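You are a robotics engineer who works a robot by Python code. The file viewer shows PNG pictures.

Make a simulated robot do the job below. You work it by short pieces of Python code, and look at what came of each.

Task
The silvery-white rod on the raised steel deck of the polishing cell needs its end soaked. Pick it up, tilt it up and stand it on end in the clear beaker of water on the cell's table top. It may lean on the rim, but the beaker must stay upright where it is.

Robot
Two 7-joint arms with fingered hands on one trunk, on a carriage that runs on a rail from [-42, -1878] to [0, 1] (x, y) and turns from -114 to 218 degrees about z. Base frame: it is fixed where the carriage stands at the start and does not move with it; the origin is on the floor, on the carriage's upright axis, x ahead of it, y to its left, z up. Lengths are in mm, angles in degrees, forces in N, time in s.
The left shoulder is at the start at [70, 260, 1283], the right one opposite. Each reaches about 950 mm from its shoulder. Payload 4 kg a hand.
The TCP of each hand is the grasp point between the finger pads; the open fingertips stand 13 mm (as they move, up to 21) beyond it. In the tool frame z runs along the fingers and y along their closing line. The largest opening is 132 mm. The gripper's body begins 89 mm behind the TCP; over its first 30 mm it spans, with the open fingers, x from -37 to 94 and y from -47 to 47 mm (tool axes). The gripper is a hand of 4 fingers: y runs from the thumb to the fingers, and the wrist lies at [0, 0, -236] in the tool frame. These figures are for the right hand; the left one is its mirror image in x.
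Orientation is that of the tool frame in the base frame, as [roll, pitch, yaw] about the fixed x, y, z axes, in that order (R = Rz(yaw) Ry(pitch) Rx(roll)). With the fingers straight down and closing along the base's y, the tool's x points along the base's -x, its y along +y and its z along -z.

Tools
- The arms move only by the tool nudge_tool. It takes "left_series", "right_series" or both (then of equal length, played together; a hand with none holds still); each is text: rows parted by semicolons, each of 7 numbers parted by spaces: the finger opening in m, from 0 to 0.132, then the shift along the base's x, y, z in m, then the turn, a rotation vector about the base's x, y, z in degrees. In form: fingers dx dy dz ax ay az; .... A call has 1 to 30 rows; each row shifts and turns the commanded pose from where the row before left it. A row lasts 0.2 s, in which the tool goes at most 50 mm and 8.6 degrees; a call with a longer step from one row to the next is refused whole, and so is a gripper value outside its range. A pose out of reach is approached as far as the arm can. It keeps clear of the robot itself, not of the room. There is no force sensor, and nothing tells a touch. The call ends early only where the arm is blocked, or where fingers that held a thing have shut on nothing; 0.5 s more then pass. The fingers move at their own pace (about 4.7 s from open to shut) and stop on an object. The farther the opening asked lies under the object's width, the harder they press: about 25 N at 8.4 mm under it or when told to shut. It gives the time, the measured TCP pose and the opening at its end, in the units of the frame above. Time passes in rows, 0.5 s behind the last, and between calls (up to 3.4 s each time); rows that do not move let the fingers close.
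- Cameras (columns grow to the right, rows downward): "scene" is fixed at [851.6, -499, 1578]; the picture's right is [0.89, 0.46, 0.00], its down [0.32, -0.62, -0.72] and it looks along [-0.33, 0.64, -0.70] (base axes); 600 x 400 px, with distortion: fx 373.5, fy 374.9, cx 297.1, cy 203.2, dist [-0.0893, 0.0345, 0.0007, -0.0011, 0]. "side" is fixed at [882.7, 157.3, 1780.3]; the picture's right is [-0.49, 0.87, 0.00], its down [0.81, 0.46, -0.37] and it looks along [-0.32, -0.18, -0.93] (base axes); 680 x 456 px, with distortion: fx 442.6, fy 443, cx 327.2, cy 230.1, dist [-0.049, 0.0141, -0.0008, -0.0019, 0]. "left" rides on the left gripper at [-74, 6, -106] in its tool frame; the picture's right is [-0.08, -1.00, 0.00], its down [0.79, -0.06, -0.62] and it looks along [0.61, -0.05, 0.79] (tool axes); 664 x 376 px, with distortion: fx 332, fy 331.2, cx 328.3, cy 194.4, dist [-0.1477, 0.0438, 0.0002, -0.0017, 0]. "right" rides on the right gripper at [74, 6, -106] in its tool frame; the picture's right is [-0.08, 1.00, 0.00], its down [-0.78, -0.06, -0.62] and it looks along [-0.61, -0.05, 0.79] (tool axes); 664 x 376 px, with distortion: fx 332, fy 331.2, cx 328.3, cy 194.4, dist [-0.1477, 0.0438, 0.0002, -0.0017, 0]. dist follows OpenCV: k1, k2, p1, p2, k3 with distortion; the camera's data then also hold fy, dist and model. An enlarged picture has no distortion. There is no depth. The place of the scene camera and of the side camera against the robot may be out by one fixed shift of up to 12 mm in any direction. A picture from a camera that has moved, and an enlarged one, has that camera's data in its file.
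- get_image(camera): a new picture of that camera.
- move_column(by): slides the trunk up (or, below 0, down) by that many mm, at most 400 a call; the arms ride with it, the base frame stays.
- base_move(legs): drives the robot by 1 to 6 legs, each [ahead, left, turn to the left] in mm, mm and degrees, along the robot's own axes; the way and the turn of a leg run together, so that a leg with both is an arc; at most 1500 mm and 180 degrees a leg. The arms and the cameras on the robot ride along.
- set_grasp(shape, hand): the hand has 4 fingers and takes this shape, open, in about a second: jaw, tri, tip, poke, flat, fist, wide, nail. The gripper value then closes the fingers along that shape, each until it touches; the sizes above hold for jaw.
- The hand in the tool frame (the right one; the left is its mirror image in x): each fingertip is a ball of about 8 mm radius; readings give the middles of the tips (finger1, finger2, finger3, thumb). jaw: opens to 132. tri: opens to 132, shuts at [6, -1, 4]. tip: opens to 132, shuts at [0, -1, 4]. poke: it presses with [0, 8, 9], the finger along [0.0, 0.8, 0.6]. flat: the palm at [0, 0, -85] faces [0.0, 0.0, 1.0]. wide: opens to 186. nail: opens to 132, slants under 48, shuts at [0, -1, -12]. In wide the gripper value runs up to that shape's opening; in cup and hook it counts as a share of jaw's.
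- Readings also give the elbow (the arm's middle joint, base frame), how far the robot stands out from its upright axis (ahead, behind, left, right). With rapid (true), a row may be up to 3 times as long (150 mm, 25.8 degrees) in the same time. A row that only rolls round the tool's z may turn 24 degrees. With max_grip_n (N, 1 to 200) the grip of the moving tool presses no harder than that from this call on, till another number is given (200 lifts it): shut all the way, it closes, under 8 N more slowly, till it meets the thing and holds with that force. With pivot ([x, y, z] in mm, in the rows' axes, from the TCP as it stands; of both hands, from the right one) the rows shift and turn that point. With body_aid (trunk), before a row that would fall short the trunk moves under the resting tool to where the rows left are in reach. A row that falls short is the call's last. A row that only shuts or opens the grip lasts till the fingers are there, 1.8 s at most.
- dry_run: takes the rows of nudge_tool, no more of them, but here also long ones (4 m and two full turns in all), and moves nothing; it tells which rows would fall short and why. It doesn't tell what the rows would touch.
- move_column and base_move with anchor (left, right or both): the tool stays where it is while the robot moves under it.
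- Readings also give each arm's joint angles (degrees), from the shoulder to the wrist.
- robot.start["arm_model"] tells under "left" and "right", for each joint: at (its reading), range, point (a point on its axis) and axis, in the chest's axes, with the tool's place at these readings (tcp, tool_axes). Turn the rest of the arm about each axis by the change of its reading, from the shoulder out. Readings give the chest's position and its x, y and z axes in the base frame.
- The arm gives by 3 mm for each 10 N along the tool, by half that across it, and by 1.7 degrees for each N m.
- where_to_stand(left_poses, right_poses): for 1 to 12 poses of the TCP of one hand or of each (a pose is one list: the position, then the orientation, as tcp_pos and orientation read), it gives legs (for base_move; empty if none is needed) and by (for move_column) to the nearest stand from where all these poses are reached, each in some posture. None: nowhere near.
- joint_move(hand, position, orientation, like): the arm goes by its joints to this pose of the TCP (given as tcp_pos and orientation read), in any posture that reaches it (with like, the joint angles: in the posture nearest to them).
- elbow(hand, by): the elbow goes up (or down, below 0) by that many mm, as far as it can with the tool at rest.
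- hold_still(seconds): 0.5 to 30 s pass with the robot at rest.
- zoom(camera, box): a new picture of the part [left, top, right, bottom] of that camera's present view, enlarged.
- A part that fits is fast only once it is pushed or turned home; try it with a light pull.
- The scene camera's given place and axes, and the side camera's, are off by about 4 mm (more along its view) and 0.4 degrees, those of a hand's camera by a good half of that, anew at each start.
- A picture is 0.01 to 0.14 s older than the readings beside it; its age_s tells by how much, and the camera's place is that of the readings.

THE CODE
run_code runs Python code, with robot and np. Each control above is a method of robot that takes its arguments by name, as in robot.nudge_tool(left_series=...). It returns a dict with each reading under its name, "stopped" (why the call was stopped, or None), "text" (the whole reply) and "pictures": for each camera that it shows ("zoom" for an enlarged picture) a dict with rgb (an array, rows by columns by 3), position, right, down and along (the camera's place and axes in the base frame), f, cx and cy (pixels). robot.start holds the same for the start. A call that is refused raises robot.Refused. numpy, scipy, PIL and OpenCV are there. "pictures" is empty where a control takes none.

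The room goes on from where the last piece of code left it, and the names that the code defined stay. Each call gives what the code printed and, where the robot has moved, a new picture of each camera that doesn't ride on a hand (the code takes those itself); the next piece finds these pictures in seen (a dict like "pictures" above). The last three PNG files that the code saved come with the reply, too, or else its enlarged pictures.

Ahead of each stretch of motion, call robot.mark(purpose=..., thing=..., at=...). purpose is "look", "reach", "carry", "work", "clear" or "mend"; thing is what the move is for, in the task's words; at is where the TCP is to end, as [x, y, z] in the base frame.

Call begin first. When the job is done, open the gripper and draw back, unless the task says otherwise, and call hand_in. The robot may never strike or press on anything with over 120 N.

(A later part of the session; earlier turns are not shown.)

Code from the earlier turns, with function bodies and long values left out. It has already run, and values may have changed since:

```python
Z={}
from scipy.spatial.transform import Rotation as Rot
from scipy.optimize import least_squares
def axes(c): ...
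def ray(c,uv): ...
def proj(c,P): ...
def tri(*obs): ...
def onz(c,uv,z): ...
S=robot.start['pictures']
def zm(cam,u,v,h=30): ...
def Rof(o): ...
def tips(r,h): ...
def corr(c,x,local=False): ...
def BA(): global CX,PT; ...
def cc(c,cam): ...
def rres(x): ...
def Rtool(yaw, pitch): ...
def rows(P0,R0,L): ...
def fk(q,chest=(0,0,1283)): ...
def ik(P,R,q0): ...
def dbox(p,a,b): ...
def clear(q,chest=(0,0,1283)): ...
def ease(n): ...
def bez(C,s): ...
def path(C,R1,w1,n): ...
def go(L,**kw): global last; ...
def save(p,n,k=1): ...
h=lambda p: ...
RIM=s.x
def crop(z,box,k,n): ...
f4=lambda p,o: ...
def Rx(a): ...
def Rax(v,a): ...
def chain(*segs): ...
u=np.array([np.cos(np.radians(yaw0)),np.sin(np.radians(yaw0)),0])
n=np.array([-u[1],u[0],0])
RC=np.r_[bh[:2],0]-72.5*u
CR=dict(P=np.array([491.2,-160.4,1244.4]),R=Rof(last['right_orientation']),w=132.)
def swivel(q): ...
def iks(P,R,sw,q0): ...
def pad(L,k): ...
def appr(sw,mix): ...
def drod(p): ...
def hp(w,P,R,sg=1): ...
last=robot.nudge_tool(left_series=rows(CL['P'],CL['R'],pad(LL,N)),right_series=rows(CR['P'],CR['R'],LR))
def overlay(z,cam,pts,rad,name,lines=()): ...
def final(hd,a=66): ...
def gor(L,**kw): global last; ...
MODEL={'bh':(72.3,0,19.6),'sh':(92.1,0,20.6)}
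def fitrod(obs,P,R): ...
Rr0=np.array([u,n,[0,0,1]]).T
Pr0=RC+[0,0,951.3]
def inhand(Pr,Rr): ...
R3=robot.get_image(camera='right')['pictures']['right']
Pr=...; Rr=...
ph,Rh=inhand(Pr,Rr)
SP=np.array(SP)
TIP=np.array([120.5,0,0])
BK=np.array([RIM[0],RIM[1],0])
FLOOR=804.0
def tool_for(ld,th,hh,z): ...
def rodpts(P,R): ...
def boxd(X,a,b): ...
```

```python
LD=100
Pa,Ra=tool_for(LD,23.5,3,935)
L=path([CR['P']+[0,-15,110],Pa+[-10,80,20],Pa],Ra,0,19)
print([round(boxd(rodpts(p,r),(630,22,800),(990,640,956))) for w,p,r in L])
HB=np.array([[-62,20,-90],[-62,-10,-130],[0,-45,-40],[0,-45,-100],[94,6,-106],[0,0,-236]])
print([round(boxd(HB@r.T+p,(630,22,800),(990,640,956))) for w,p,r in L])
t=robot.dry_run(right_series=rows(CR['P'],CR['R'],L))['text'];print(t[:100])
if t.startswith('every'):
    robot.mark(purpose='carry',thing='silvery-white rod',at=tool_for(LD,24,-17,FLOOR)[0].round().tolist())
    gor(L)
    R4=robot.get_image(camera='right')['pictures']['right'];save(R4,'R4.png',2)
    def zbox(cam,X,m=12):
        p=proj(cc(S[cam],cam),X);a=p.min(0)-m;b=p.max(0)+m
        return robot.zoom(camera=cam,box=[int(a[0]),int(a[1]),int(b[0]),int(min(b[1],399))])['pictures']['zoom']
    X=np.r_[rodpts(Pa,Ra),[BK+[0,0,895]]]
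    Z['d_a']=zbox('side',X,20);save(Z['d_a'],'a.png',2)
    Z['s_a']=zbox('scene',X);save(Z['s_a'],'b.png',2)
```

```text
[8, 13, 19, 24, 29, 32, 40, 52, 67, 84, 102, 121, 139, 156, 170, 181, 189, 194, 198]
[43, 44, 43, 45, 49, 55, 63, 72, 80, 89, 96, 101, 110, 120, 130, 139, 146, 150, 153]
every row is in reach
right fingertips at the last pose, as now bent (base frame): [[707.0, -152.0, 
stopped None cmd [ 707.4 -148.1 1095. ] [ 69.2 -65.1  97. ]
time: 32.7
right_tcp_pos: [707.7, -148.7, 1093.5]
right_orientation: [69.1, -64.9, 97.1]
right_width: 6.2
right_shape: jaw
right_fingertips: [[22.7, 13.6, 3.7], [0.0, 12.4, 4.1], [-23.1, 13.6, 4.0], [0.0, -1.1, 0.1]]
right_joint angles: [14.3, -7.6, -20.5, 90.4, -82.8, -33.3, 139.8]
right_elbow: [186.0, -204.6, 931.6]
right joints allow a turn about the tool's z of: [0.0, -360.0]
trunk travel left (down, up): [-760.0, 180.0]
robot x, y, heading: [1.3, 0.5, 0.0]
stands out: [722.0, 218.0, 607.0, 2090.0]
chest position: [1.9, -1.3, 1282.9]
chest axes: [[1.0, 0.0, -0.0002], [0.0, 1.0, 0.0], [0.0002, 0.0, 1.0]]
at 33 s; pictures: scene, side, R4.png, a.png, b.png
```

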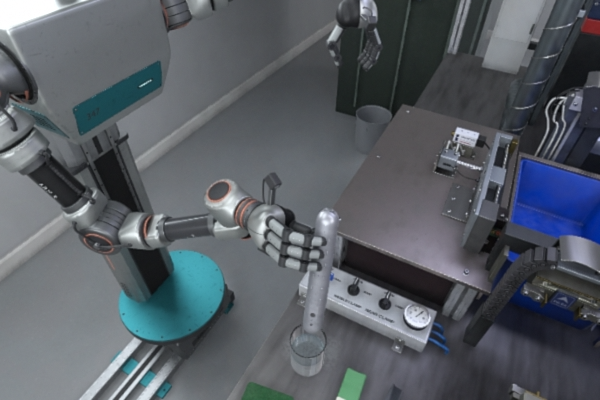

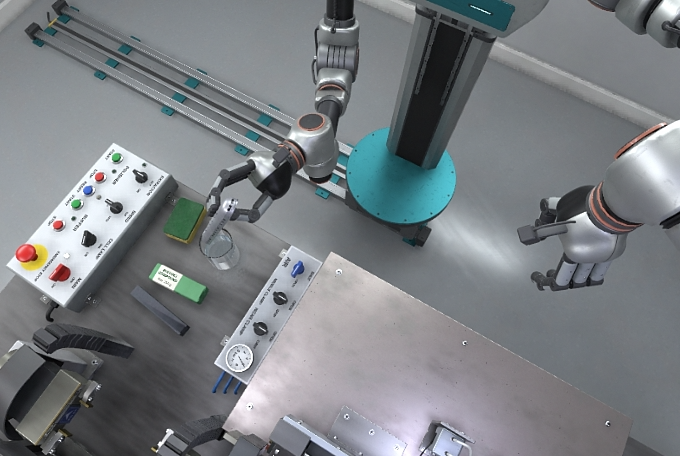

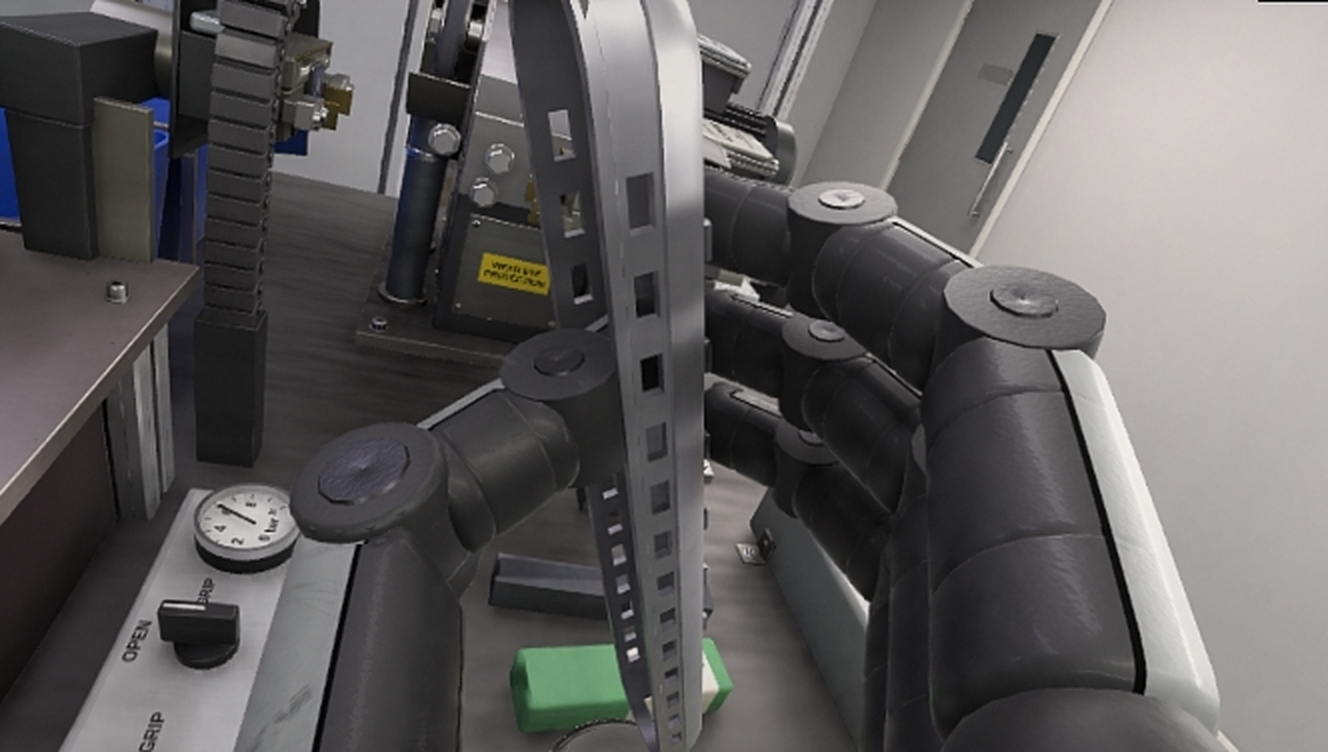

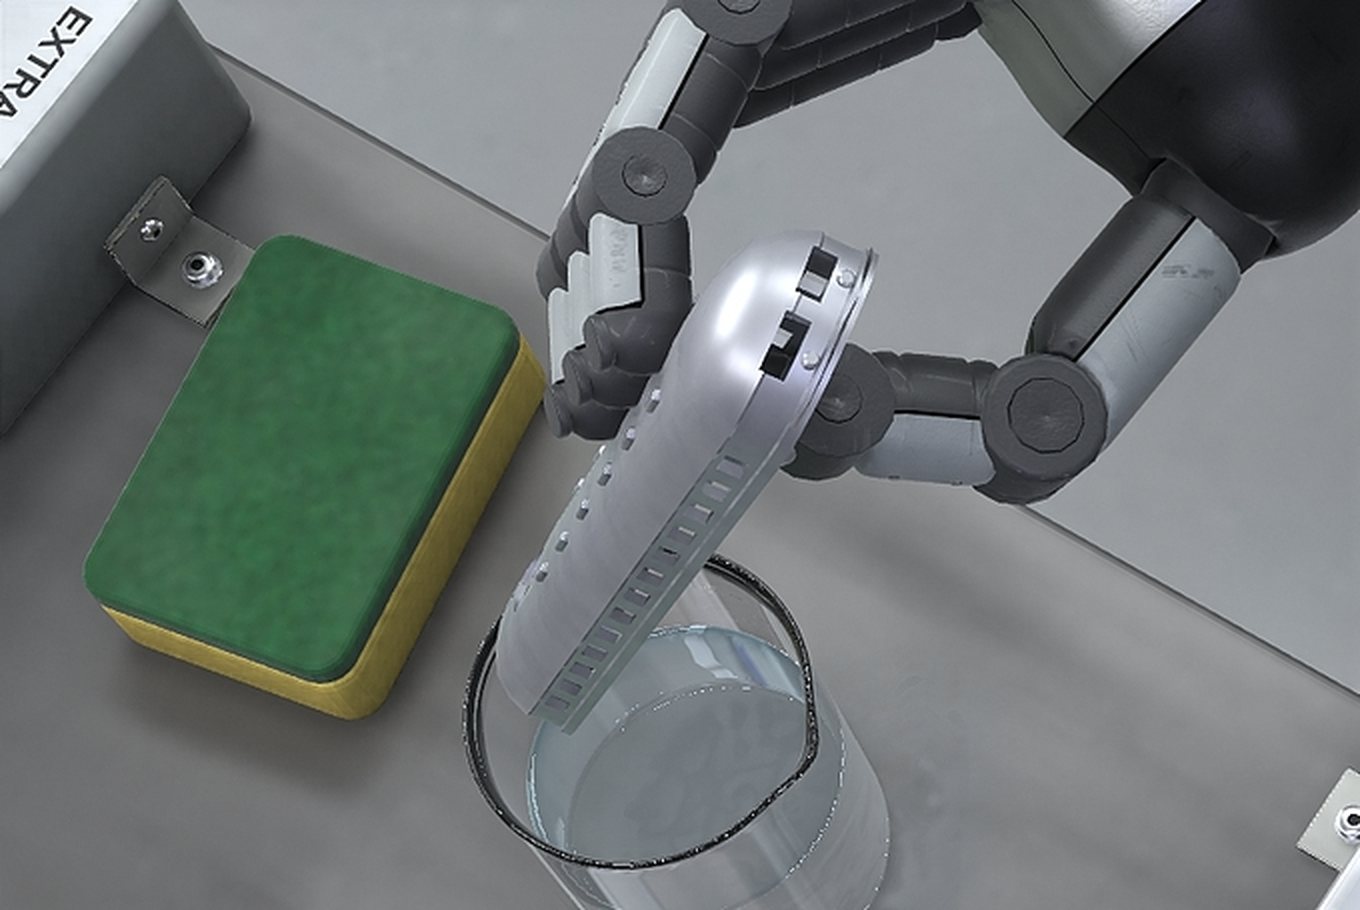

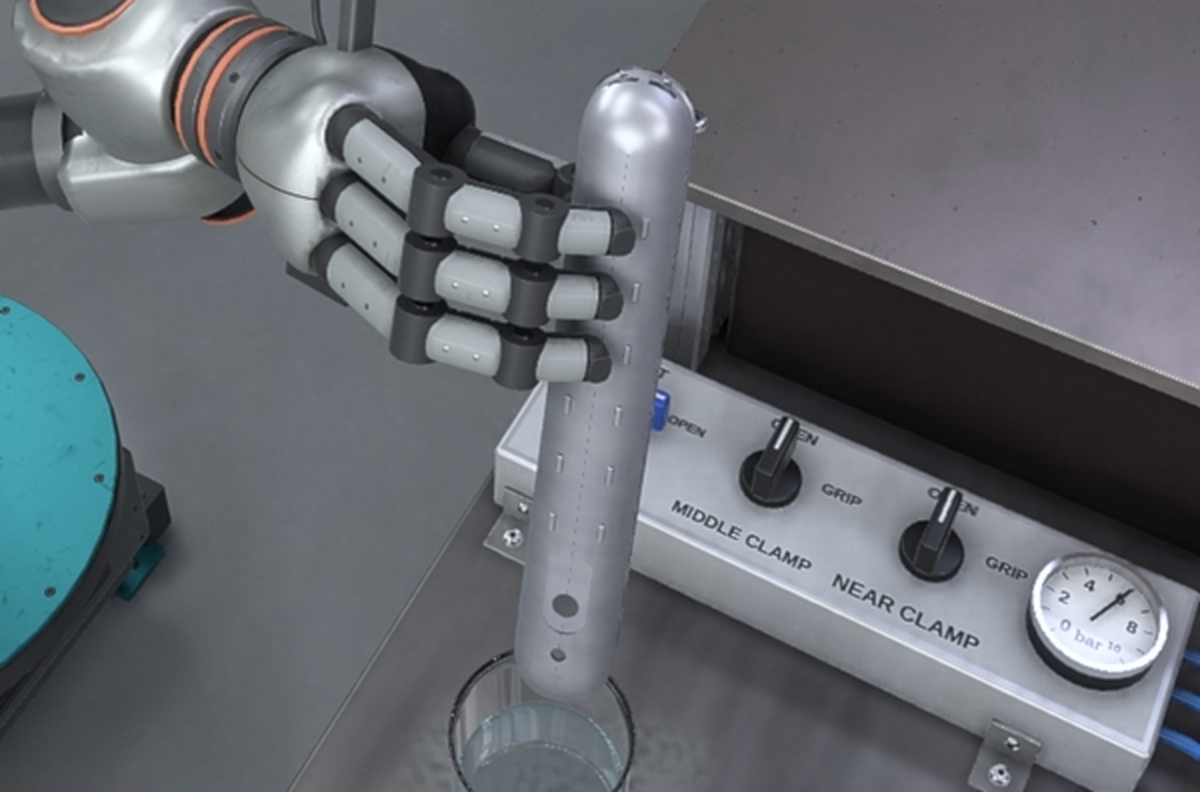

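```python
def now():return np.array(last['right_tcp_pos']),Rof(last['right_orientation'])
Pt,Rt=now()
Pr,Rr=fitrod([(cc(Z['d_a'],'side'),dict(t1b=(541,573),t2b=(561,542),t3b=(582,509),t4b=(605,474),t5b=(629,438),t6b=(653,401))),
 (cc(Z['s_a'],'scene'),dict(bh=(565,606),sh=(558,655),t1a=(553,522),t1b=(602,533),t3a=(569,404),t3b=(618,415),t6b=(646,227),t5b=(637,292)))],Pt+Rt@ph,Rt@Rh)
ph,Rh=inhand(Pr,Rr);print(ph.round(1),Rh.round(3))
l=np.array([np.cos(np.radians(LD)),np.sin(np.radians(LD)),0]);lt=np.array([l[1],-l[0],0])
def report(Pr,Rr):
    tp=Pr+Rr@TIP-BK;a=-Rr[:,0]
    print('tip h,w,z',round(tp@l,1),round(tp@lt,1),round(tp[2],1),'lean',np.degrees([np.arctan2(a@l,a[2]),np.arctan2(a@lt,a[2])]).round(1),'twist',np.degrees(np.arctan2(Rr[:,1]@l,Rr[:,1]@lt)).round(1))
report(Pr,Rr)
X=SP@Rr.T+Pr
circ=lambda r,z:np.array([BK+[r*np.cos(a),r*np.sin(a),z] for a in np.linspace(0,2*np.pi,60)])
overlay(Z['d_a'],'side',X[SP[:,2]<8],.2,'a.png',[circ(34.4,894.9),circ(33.5,801.5)])
overlay(Z['s_a'],'scene',X[SP[:,2]<8],.2,'b.png',[circ(34.4,894.9)])
overlay(Z['r_bk'],'right',[],.2,'c.png',[circ(34.4,894.9),circ(33.5,801.5),circ(32,856)])
```

```text
fit [ 2.3  1.9 -0.7 -1.8 -0.5  1.4] max res 0.32
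[-49.  -13.9  -1.7] [[-0.999  0.048 -0.014]
 [-0.033 -0.427  0.904]
 [ 0.037  0.903  0.428]]
tip h,w,z 2.4 6.0 933.4 lean [24.2 -1.6] twist 2.3
at 33 s; pictures: a.png, b.png, c.png
```

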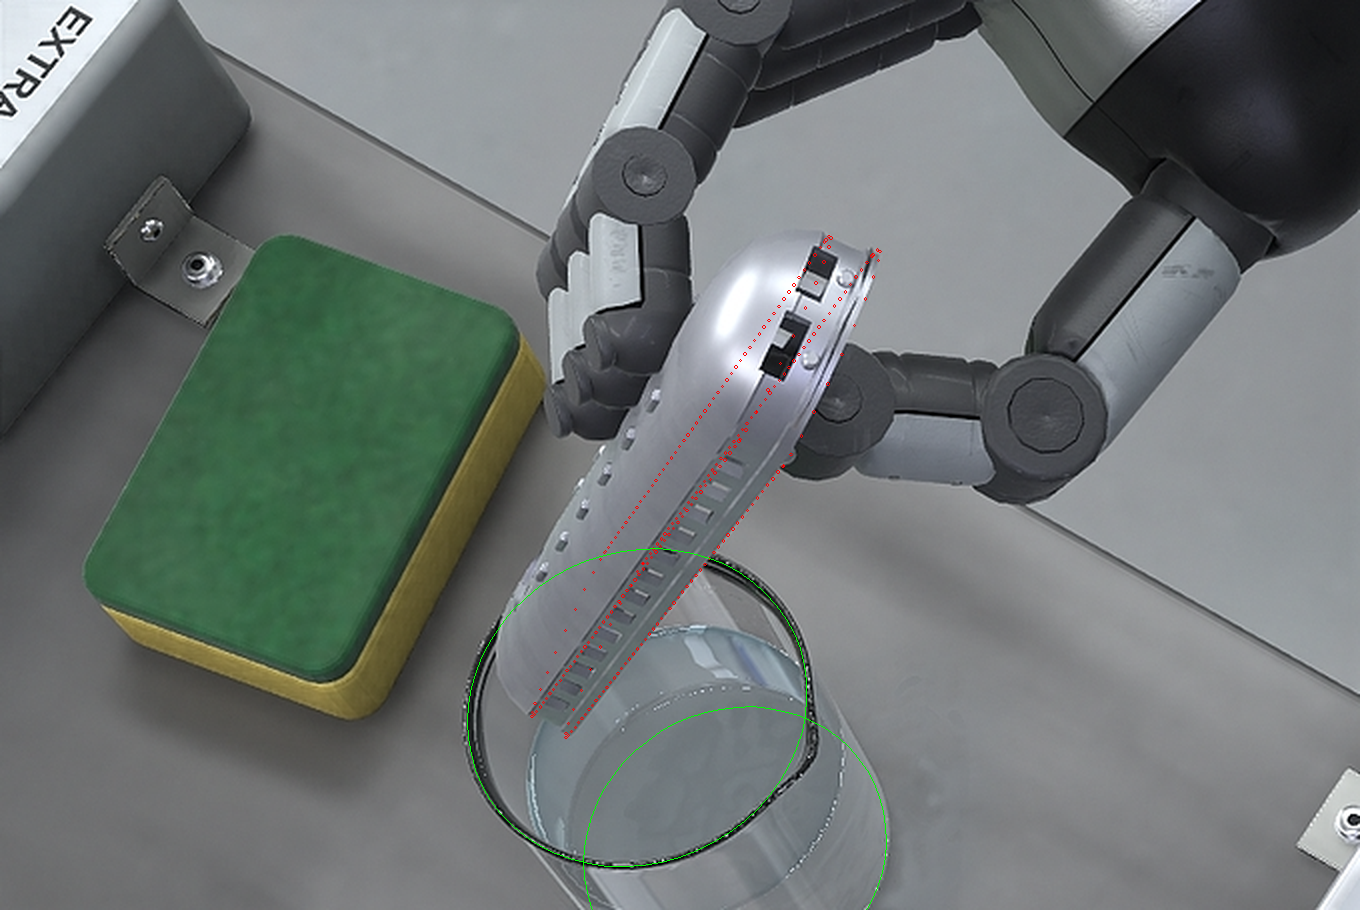

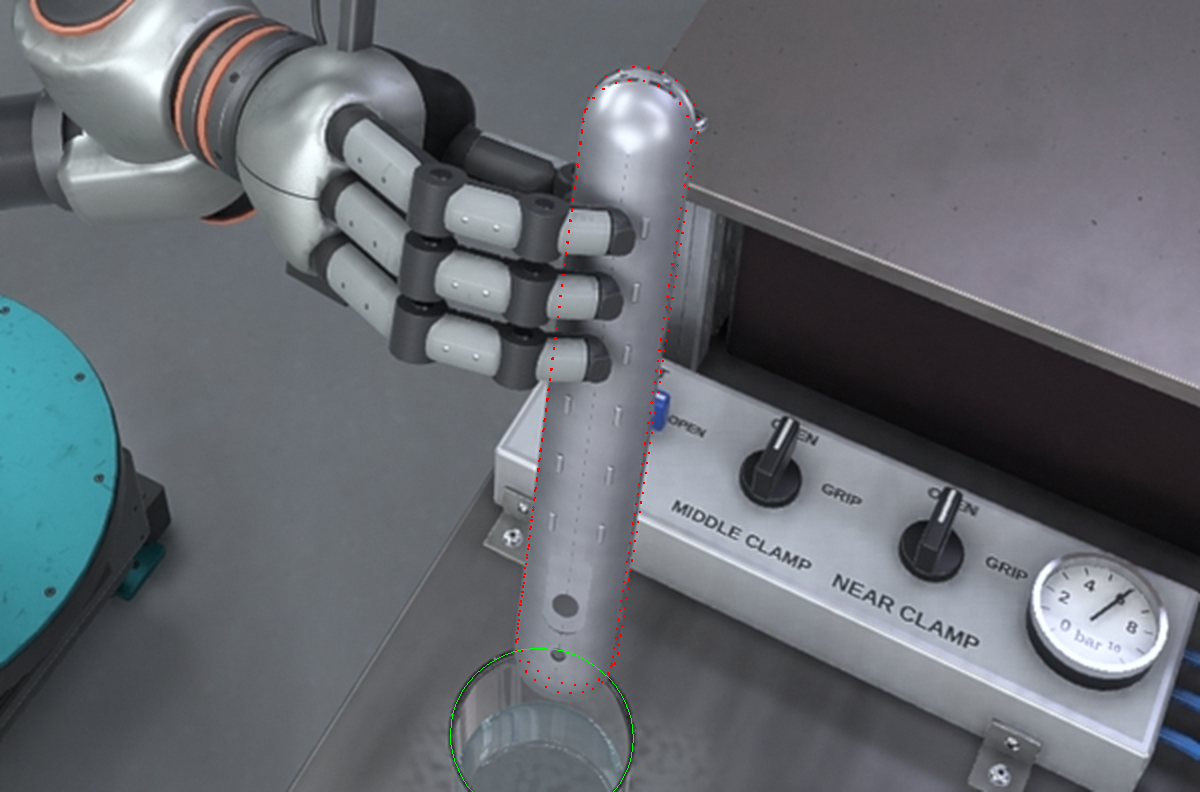

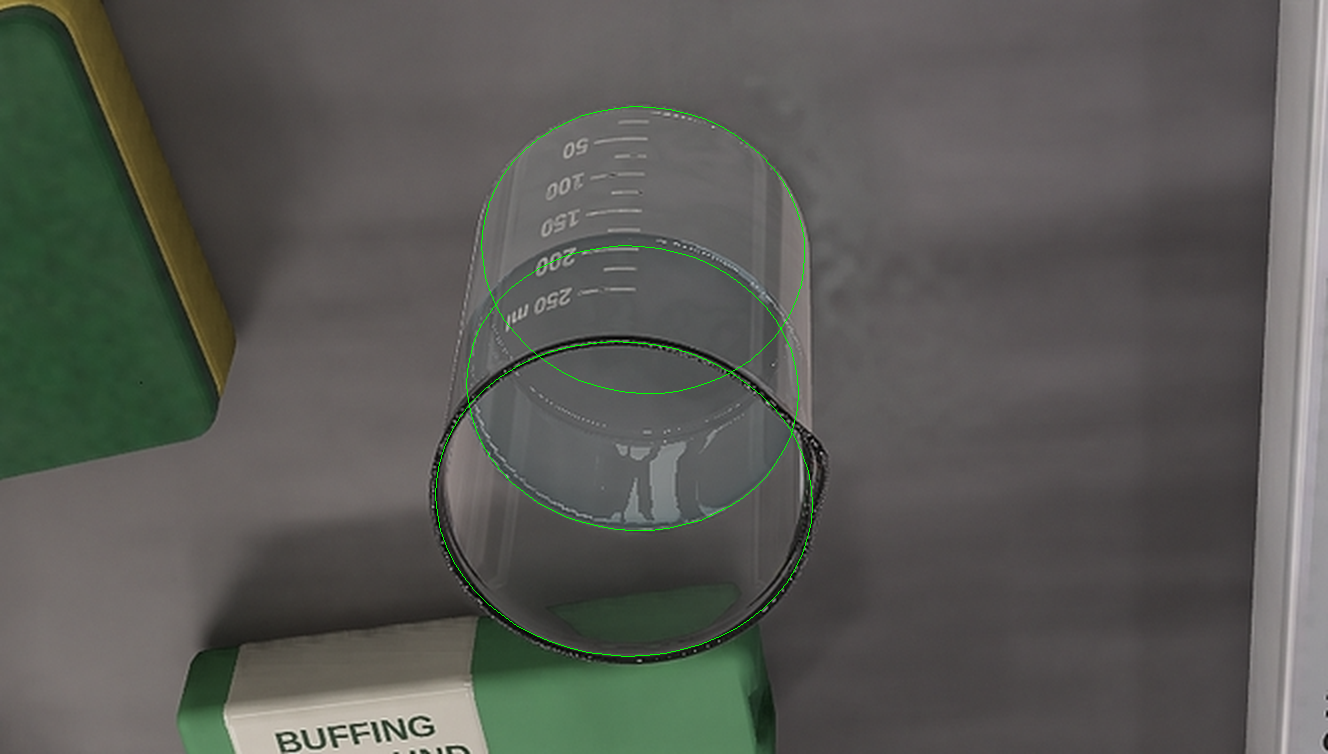

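```python
Pt,Rt=now()
offP=CR['P']-Pt;offR=CR['R']@Rt.T
def cmd_for(*a):
    P,R=tool_for(*a);return P+offP,offR@R
def wall(P,R):
    X=rodpts(P,R);X=X[X[:,2]<896];return round(33.2-np.linalg.norm(X[:,:2]-BK[:2],axis=1).max(),1) if len(X) else None
print('clear after column',wall(Pt-[0,0,60],Rt))
last=robot.move_column(by=-60)
print(last['stopped'],last['right_tcp_pos'],last['right_orientation'],last['chest position'],last['right_width'])
P2,R2_=now();print('moved',P2-Pt)
CR['P']=CR['P']+[0,0,-60]
Pm,Rm=cmd_for(LD,24,-14.5,FLOOR+12)
L=path([Pm],Rm,0,9)
print([wall(p-offP,offR.T@r) for w,p,r in L])
Pf,Rf=cmd_for(LD,24,-17,FLOOR-3)
t=robot.dry_run(right_series=rows(CR['P'],CR['R'],L+[(0,Pf,Rf),(0,Pf-100*Rf[:,2],Rf)]))['text'];print(t[:200])
if t.startswith('every') and np.linalg.norm(P2-Pt-[0,0,-60])<3.5 and not last['stopped']:
    gor(L)
Pt,Rt=now();X=np.r_[rodpts(Pt,Rt),circ(35,895),circ(35,801)]
R5=robot.get_image(camera='right')['pictures']['right'];save(R5,'R5.png',2)
Z['d_b']=zbox('side',X,15);save(Z['d_b'],'a.png',2)
Z['s_b']=zbox('scene',X,5);save(Z['s_b'],'b.png',2)
```

```text
clear after column 6.3
None [708.6, -148.6, 1033.4] [69.0, -64.9, 97.1] [-0.3, -1.4, 1222.2] 6.2
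moved [  0.9   0.1 -60.1]
[np.float64(6.4), np.float64(7.0), np.float64(7.1), np.float64(6.5), np.float64(6.7), np.float64(6.8), np.float64(6.5), np.float64(5.7), np.float64(5.5)]
every row is in reach
right fingertips at the last pose, as now bent (base frame): [[613.0, -146.0, 975.0], [613.0, -156.0, 954.0], [614.0, -166.0, 933.0], [613.0, -143.0, 948.0]]
stopped None cmd [ 708.5 -165.5  977.9] [ 70.7 -65.2  93.3]
time: 36.2
right_tcp_pos: [708.2, -167.0, 975.9]
right_orientation: [71.5, -65.3, 92.6]
right_width: 6.2
right_shape: jaw
right_fingertips: [[22.7, 13.6, 3.7], [0.0, 12.4, 4.1], [-22.7, 11.4, 4.3], [0.0, -1.1, 0.1]]
right_joint angles: [12.8, -3.7, -20.6, 84.4, -91.3, -35.0, 153.9]
right_elbow: [176.3, -229.0, 867.9]
right joints allow a turn about the tool's z of: [10.0, -220.0]
trunk travel left (down, up): [-700.0, 240.0]
robot x, y, heading: [1.3, 0.5, 0.0]
stands out: [723.0, 218.0, 607.0, 2090.0]
chest position: [-0.0, -1.6, 1222.2]
chest axes: [[1.0, 0.0, -0.0002], [0.0, 1.0, 0.0001], [0.0002, -0.0001, 1.0]]
at 36 s; pictures: scene, side, R5.png, a.png, b.png
```

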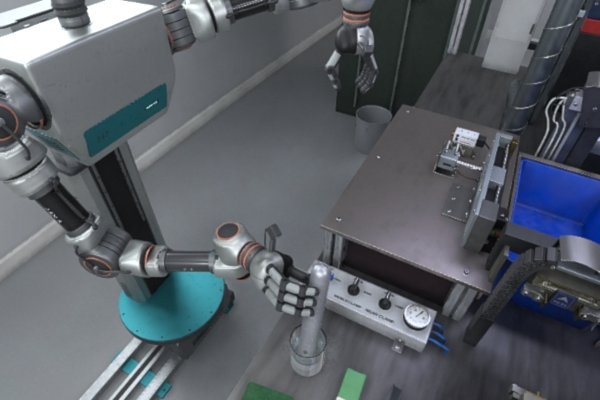

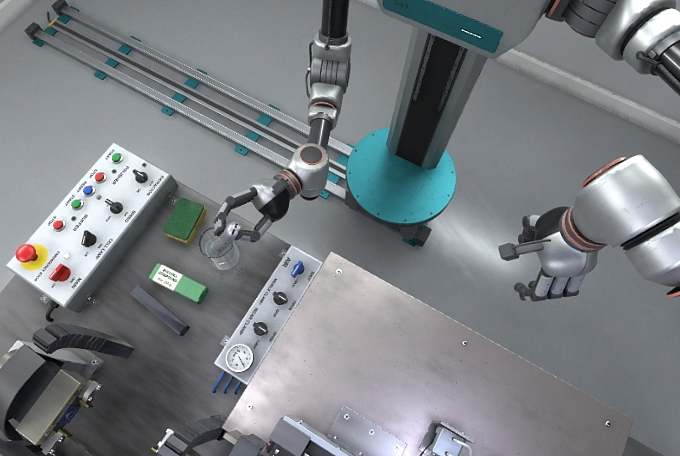

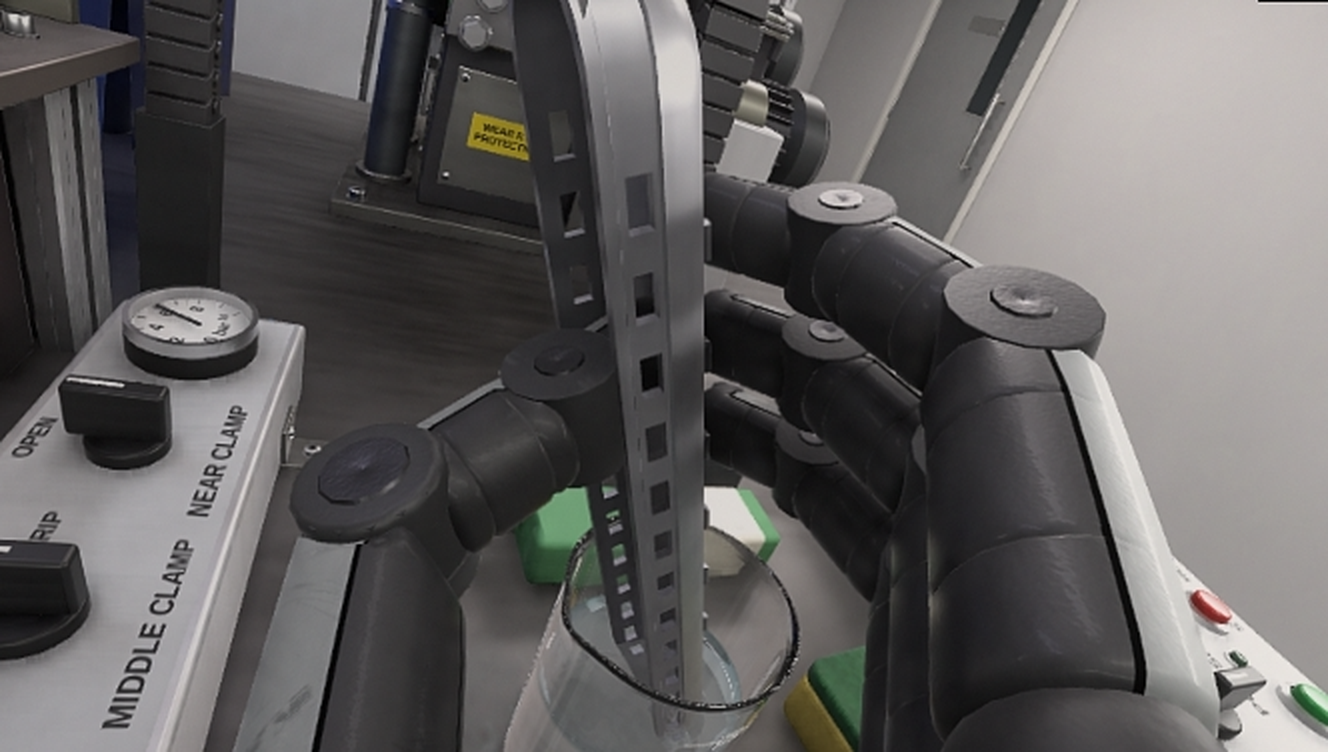

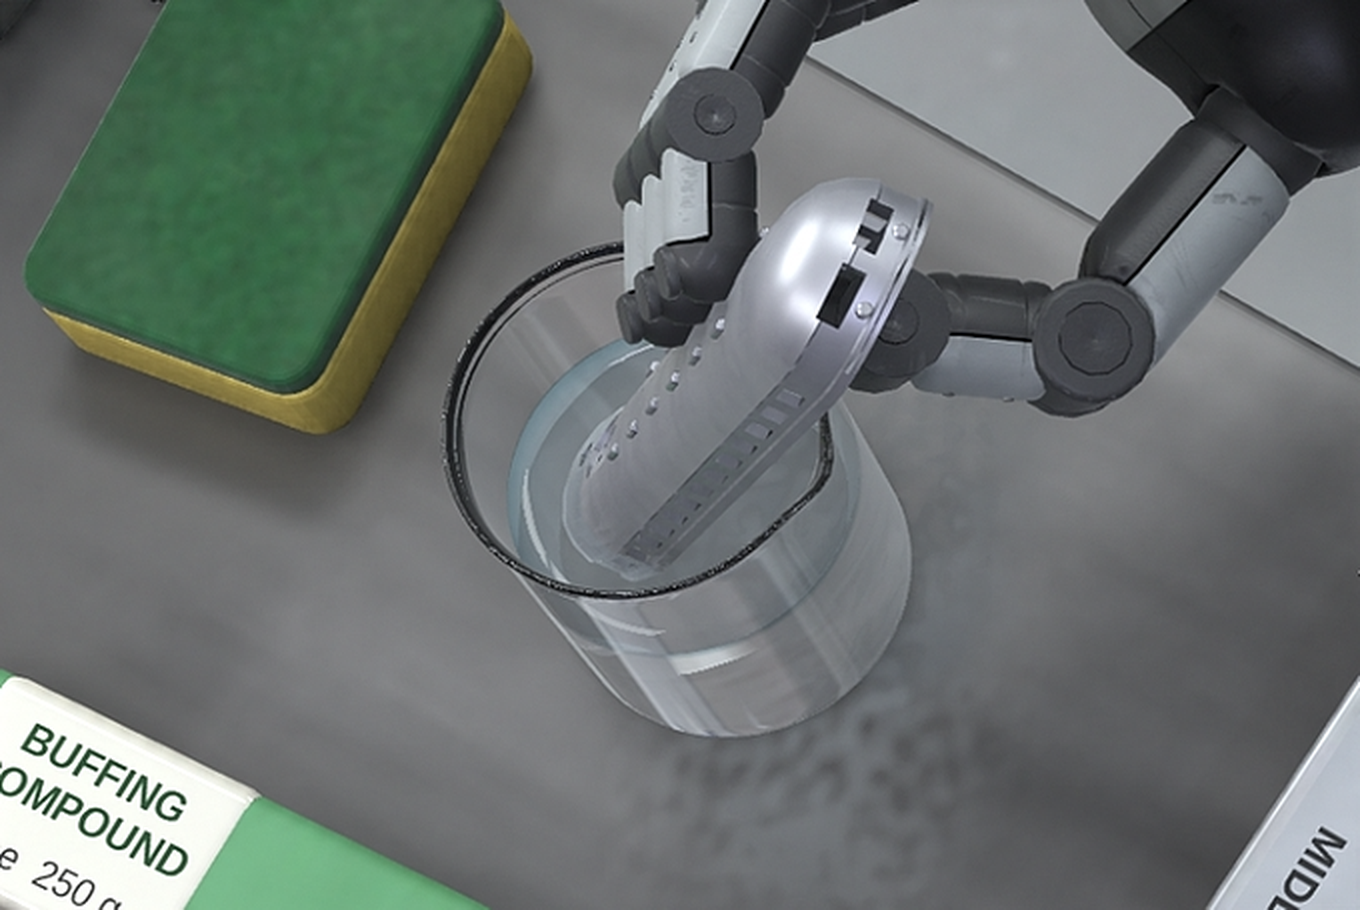

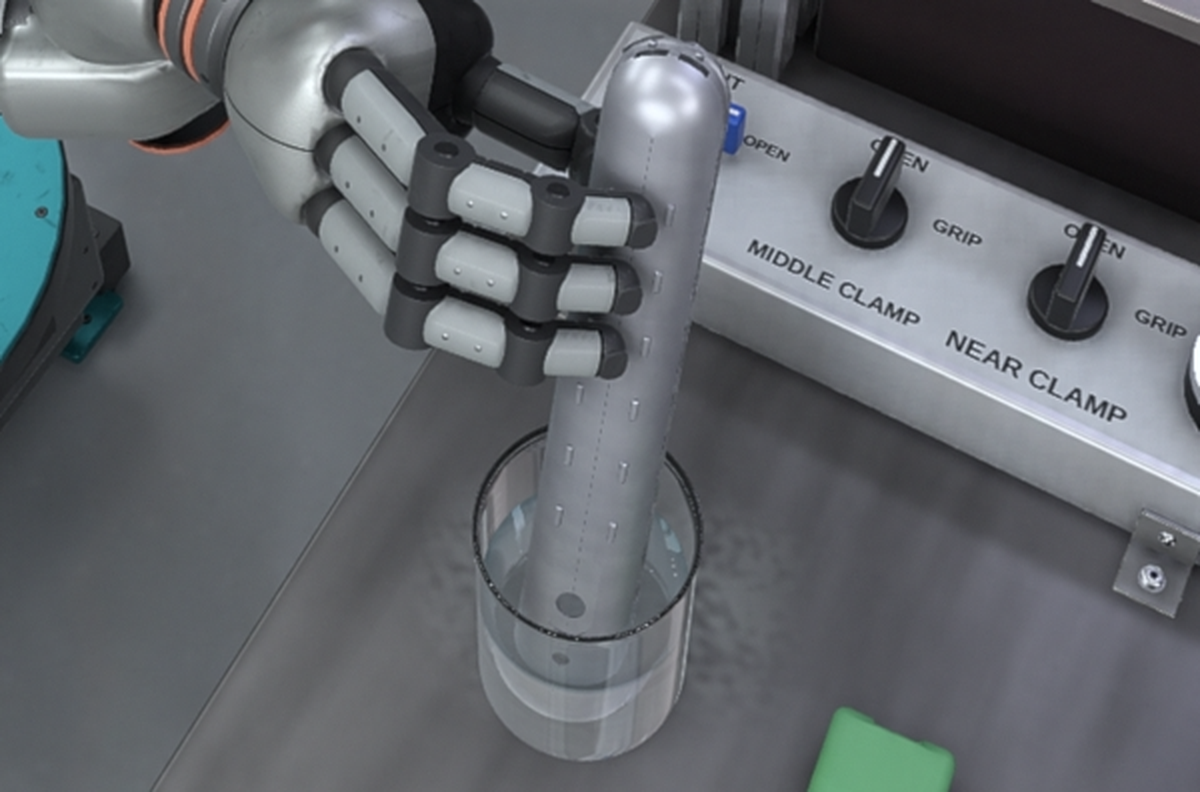

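```python
Pr,Rr=fitrod([(cc(Z['d_b'],'side'),dict(t1b=(614,452),t2b=(633,428),t3b=(652,405),t4b=(674,380),t5b=(696,354),t6b=(719,327))),
 (cc(Z['s_b'],'scene'),dict(bh=(570,605),t1a=(559,515),t1b=(612,531),t3a=(580,392),t3b=(635,409),t6b=(670,215),t5b=(658,281)))],Pt+Rt@ph,Rt@Rh)
ph,Rh=inhand(Pr,Rr);print(ph.round(1),Rh.round(3));report(Pr,Rr)
offP=CR['P']-Pt;offR=CR['R']@Rt.T
def walls(P,R):
    X=rodpts(P,R);r=33.2-np.linalg.norm(X[:,:2]-BK[:2],axis=1);return r[X[:,2]<850].min().round(1),r[(X[:,2]>850)&(X[:,2]<897)].min().round(1)
print(walls(Pt,Rt))
for th,hh in((24,-17),(24.5,-17.5),(25,-18),(25.5,-18),(26,-18.5),(27,-19.5)):
    P,R=tool_for(LD,th,hh,FLOOR);print(th,hh,walls(P,R),(P-Pt).round(1))
```

```text
fit [ 0.5  0.5  0.3  0.6 -0.1  0.1] max res 0.36
[-48.5 -14.3  -1.3] [[-0.999  0.049 -0.013]
 [-0.032 -0.417  0.908]
 [ 0.039  0.907  0.418]]
tip h,w,z -14.2 -1.1 815.7 lean [23.8  0.3] twist -0.6
(np.float64(5.9), np.float64(4.9))
24 -17 (np.float64(3.3), np.float64(3.6)) [  0.7  -2.1 -11.9]
24.5 -17.5 (np.float64(2.9), np.float64(3.4)) [  0.6  -1.2 -12.4]
25 -18 (np.float64(2.6), np.float64(1.8)) [  0.4  -0.3 -12.9]
25.5 -18 (np.float64(2.8), np.float64(1.2)) [  0.2   1.  -13.4]
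26 -18.5 (np.float64(2.4), np.float64(0.9)) [  0.    1.9 -14. ]
27 -19.5 (np.float64(1.7), np.float64(0.4)) [ -0.3   3.6 -15.1]
at 36 s; pictures: none, as the robot has not moved
```

```python
Pf,Rf=cmd_for(LD,25.3,-18.5,803.6)
robot.mark(purpose='carry',thing='silvery-white rod',at=Pf.round().tolist())
gor(path([Pf],Rf,0,5))
R6=robot.get_image(camera='right')['pictures']['right'];save(R6,'R6.png',2)
Z['d_c']=zbox('side',X,15);save(Z['d_c'],'a.png',2)
Z['s_c']=zbox('scene',X,5);save(Z['s_c'],'b.png',2)
Pt,Rt=now();report(Pt+Rt@ph,Rt@Rh)
```

```text
stopped None cmd [ 708.8 -165.5  964.2] [ 70.3 -63.7  94.3]
time: 37.5
right_tcp_pos: [709.5, -165.5, 963.9]
right_orientation: [70.0, -63.7, 94.7]
right_width: 6.9
right_shape: jaw
right_fingertips: [[22.7, 13.6, 3.7], [0.6, 13.3, 2.2], [-22.7, 11.4, 4.3], [0.1, -2.2, 0.0]]
right_joint angles: [13.2, -1.5, -22.0, 82.1, -94.7, -35.7, 159.0]
right_elbow: [182.8, -240.6, 868.6]
right joints allow a turn about the tool's z of: [10.0, -160.0]
trunk travel left (down, up): [-700.0, 240.0]
robot x, y, heading: [1.3, 0.5, 0.0]
stands out: [724.0, 219.0, 607.0, 2090.0]
chest position: [-0.4, -1.3, 1222.3]
chest axes: [[1.0, 0.0001, 0.0002], [-0.0001, 1.0, -0.0002], [-0.0002, 0.0002, 1.0]]
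tip h,w,z -17.6 2.5 805.4 lean [25.4 -0.5] twist 0.1
at 37 s; pictures: scene, side, R6.png, a.png, b.png
```

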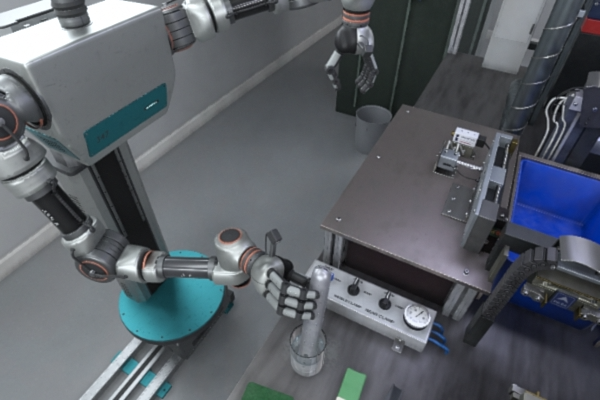

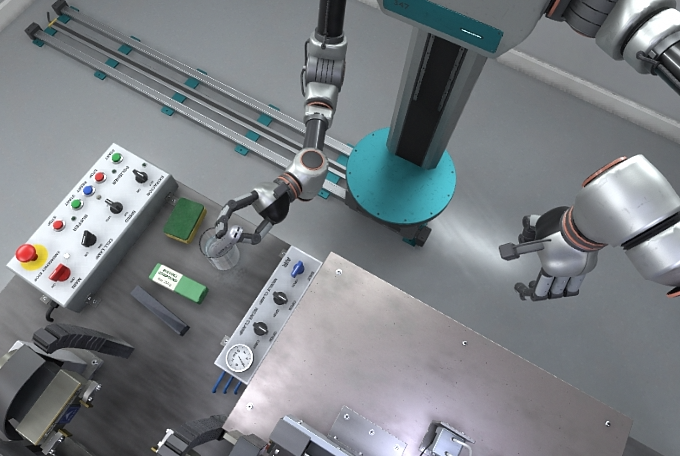

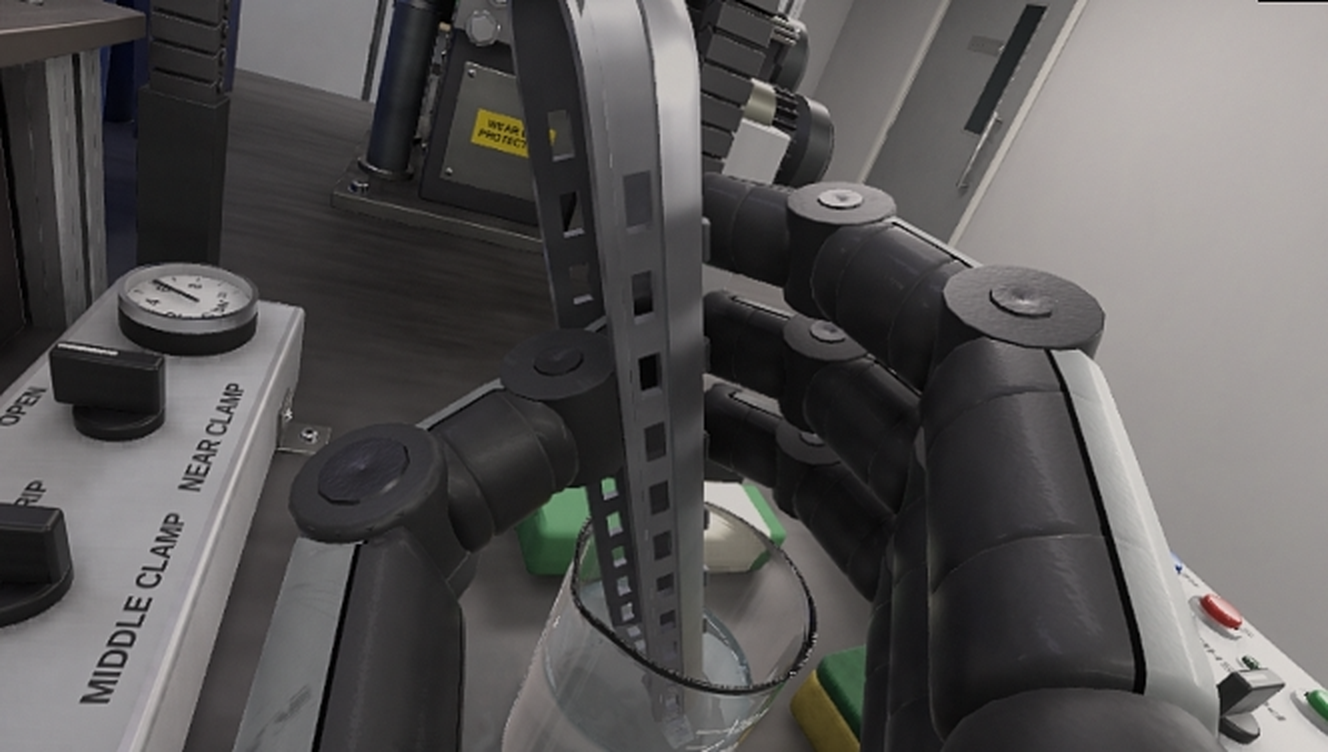

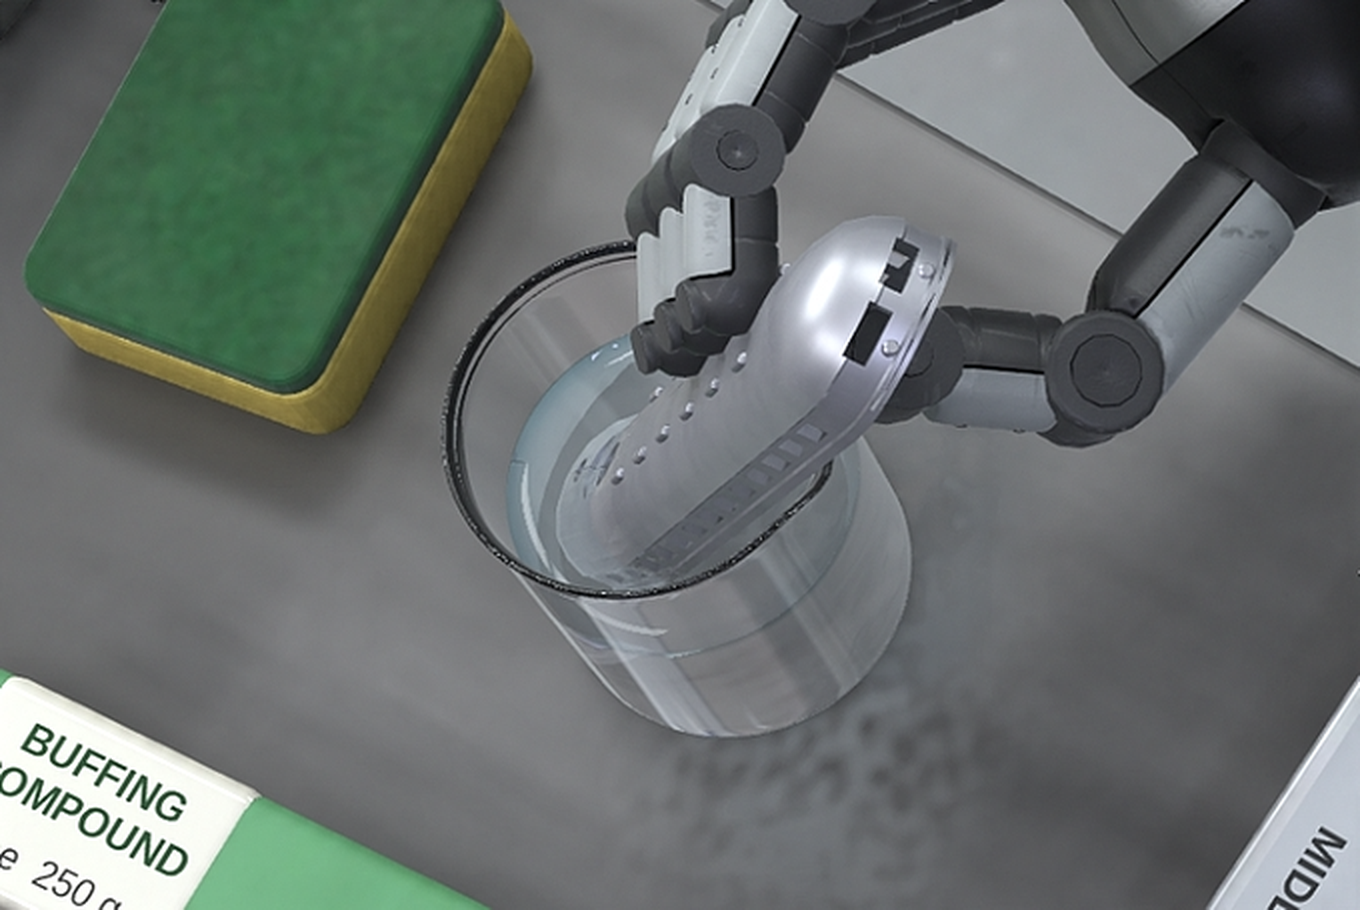

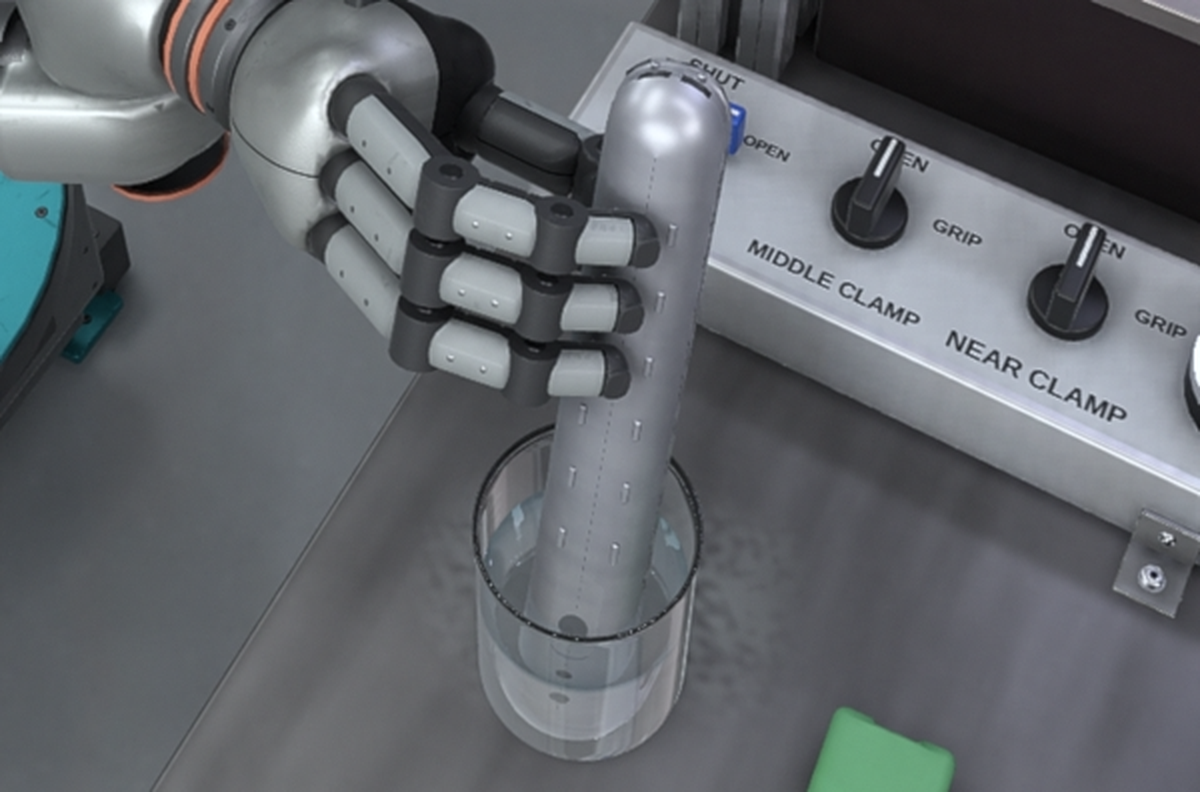

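```python
zt=CR['R'][:,2];back=-np.array([zt[0],zt[1],0]);back/=np.linalg.norm(back)
END=CR['P']+130*back+[0,0,45]
robot.mark(purpose='clear',thing='silvery-white rod',at=END.round().tolist())
sh=[0.4,1.5,3.3,5.3,7.3,9.2,11,12.6,14.2,15.8,17.4,19]
L=[(min(72,13+5.6*i),CR['P']-s*zt,CR['R']) for i,s in enumerate(sh)]
gor(L)
R7=robot.get_image(camera='right')['pictures']['right'];save(R7,'R7.png',2)
Z['d_d']=zbox('side',X,15);save(Z['d_d'],'a.png',2)
Z['s_d']=zbox('scene',X,5);save(Z['s_d'],'b.png',2)
```

```text
stopped None cmd [ 690.6 -161.1  961.4] [ 70.3 -63.7  94.3]
time: 40.7
right_tcp_pos: [692.1, -163.3, 960.3]
right_orientation: [70.1, -63.7, 94.6]
right_width: 70.6
right_shape: jaw
right_fingertips: [[23.1, 44.0, 5.3], [0.1, 44.1, 5.2], [-23.2, 43.6, 5.3], [0.3, -45.0, 3.0]]
right_joint angles: [10.7, -1.5, -22.7, 84.7, -95.0, -36.4, 158.3]
right_elbow: [167.9, -240.4, 861.7]
right joints allow a turn about the tool's z of: [10.0, -150.0]
trunk travel left (down, up): [-700.0, 240.0]
robot x, y, heading: [1.3, 0.5, 0.0]
stands out: [721.0, 219.0, 607.0, 2090.0]
chest position: [-0.2, -1.4, 1222.2]
chest axes: [[1.0, 0.0, 0.0], [0.0, 1.0, 0.0], [0.0, 0.0, 1.0]]
at 41 s; pictures: scene, side, R7.png, a.png, b.png
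```

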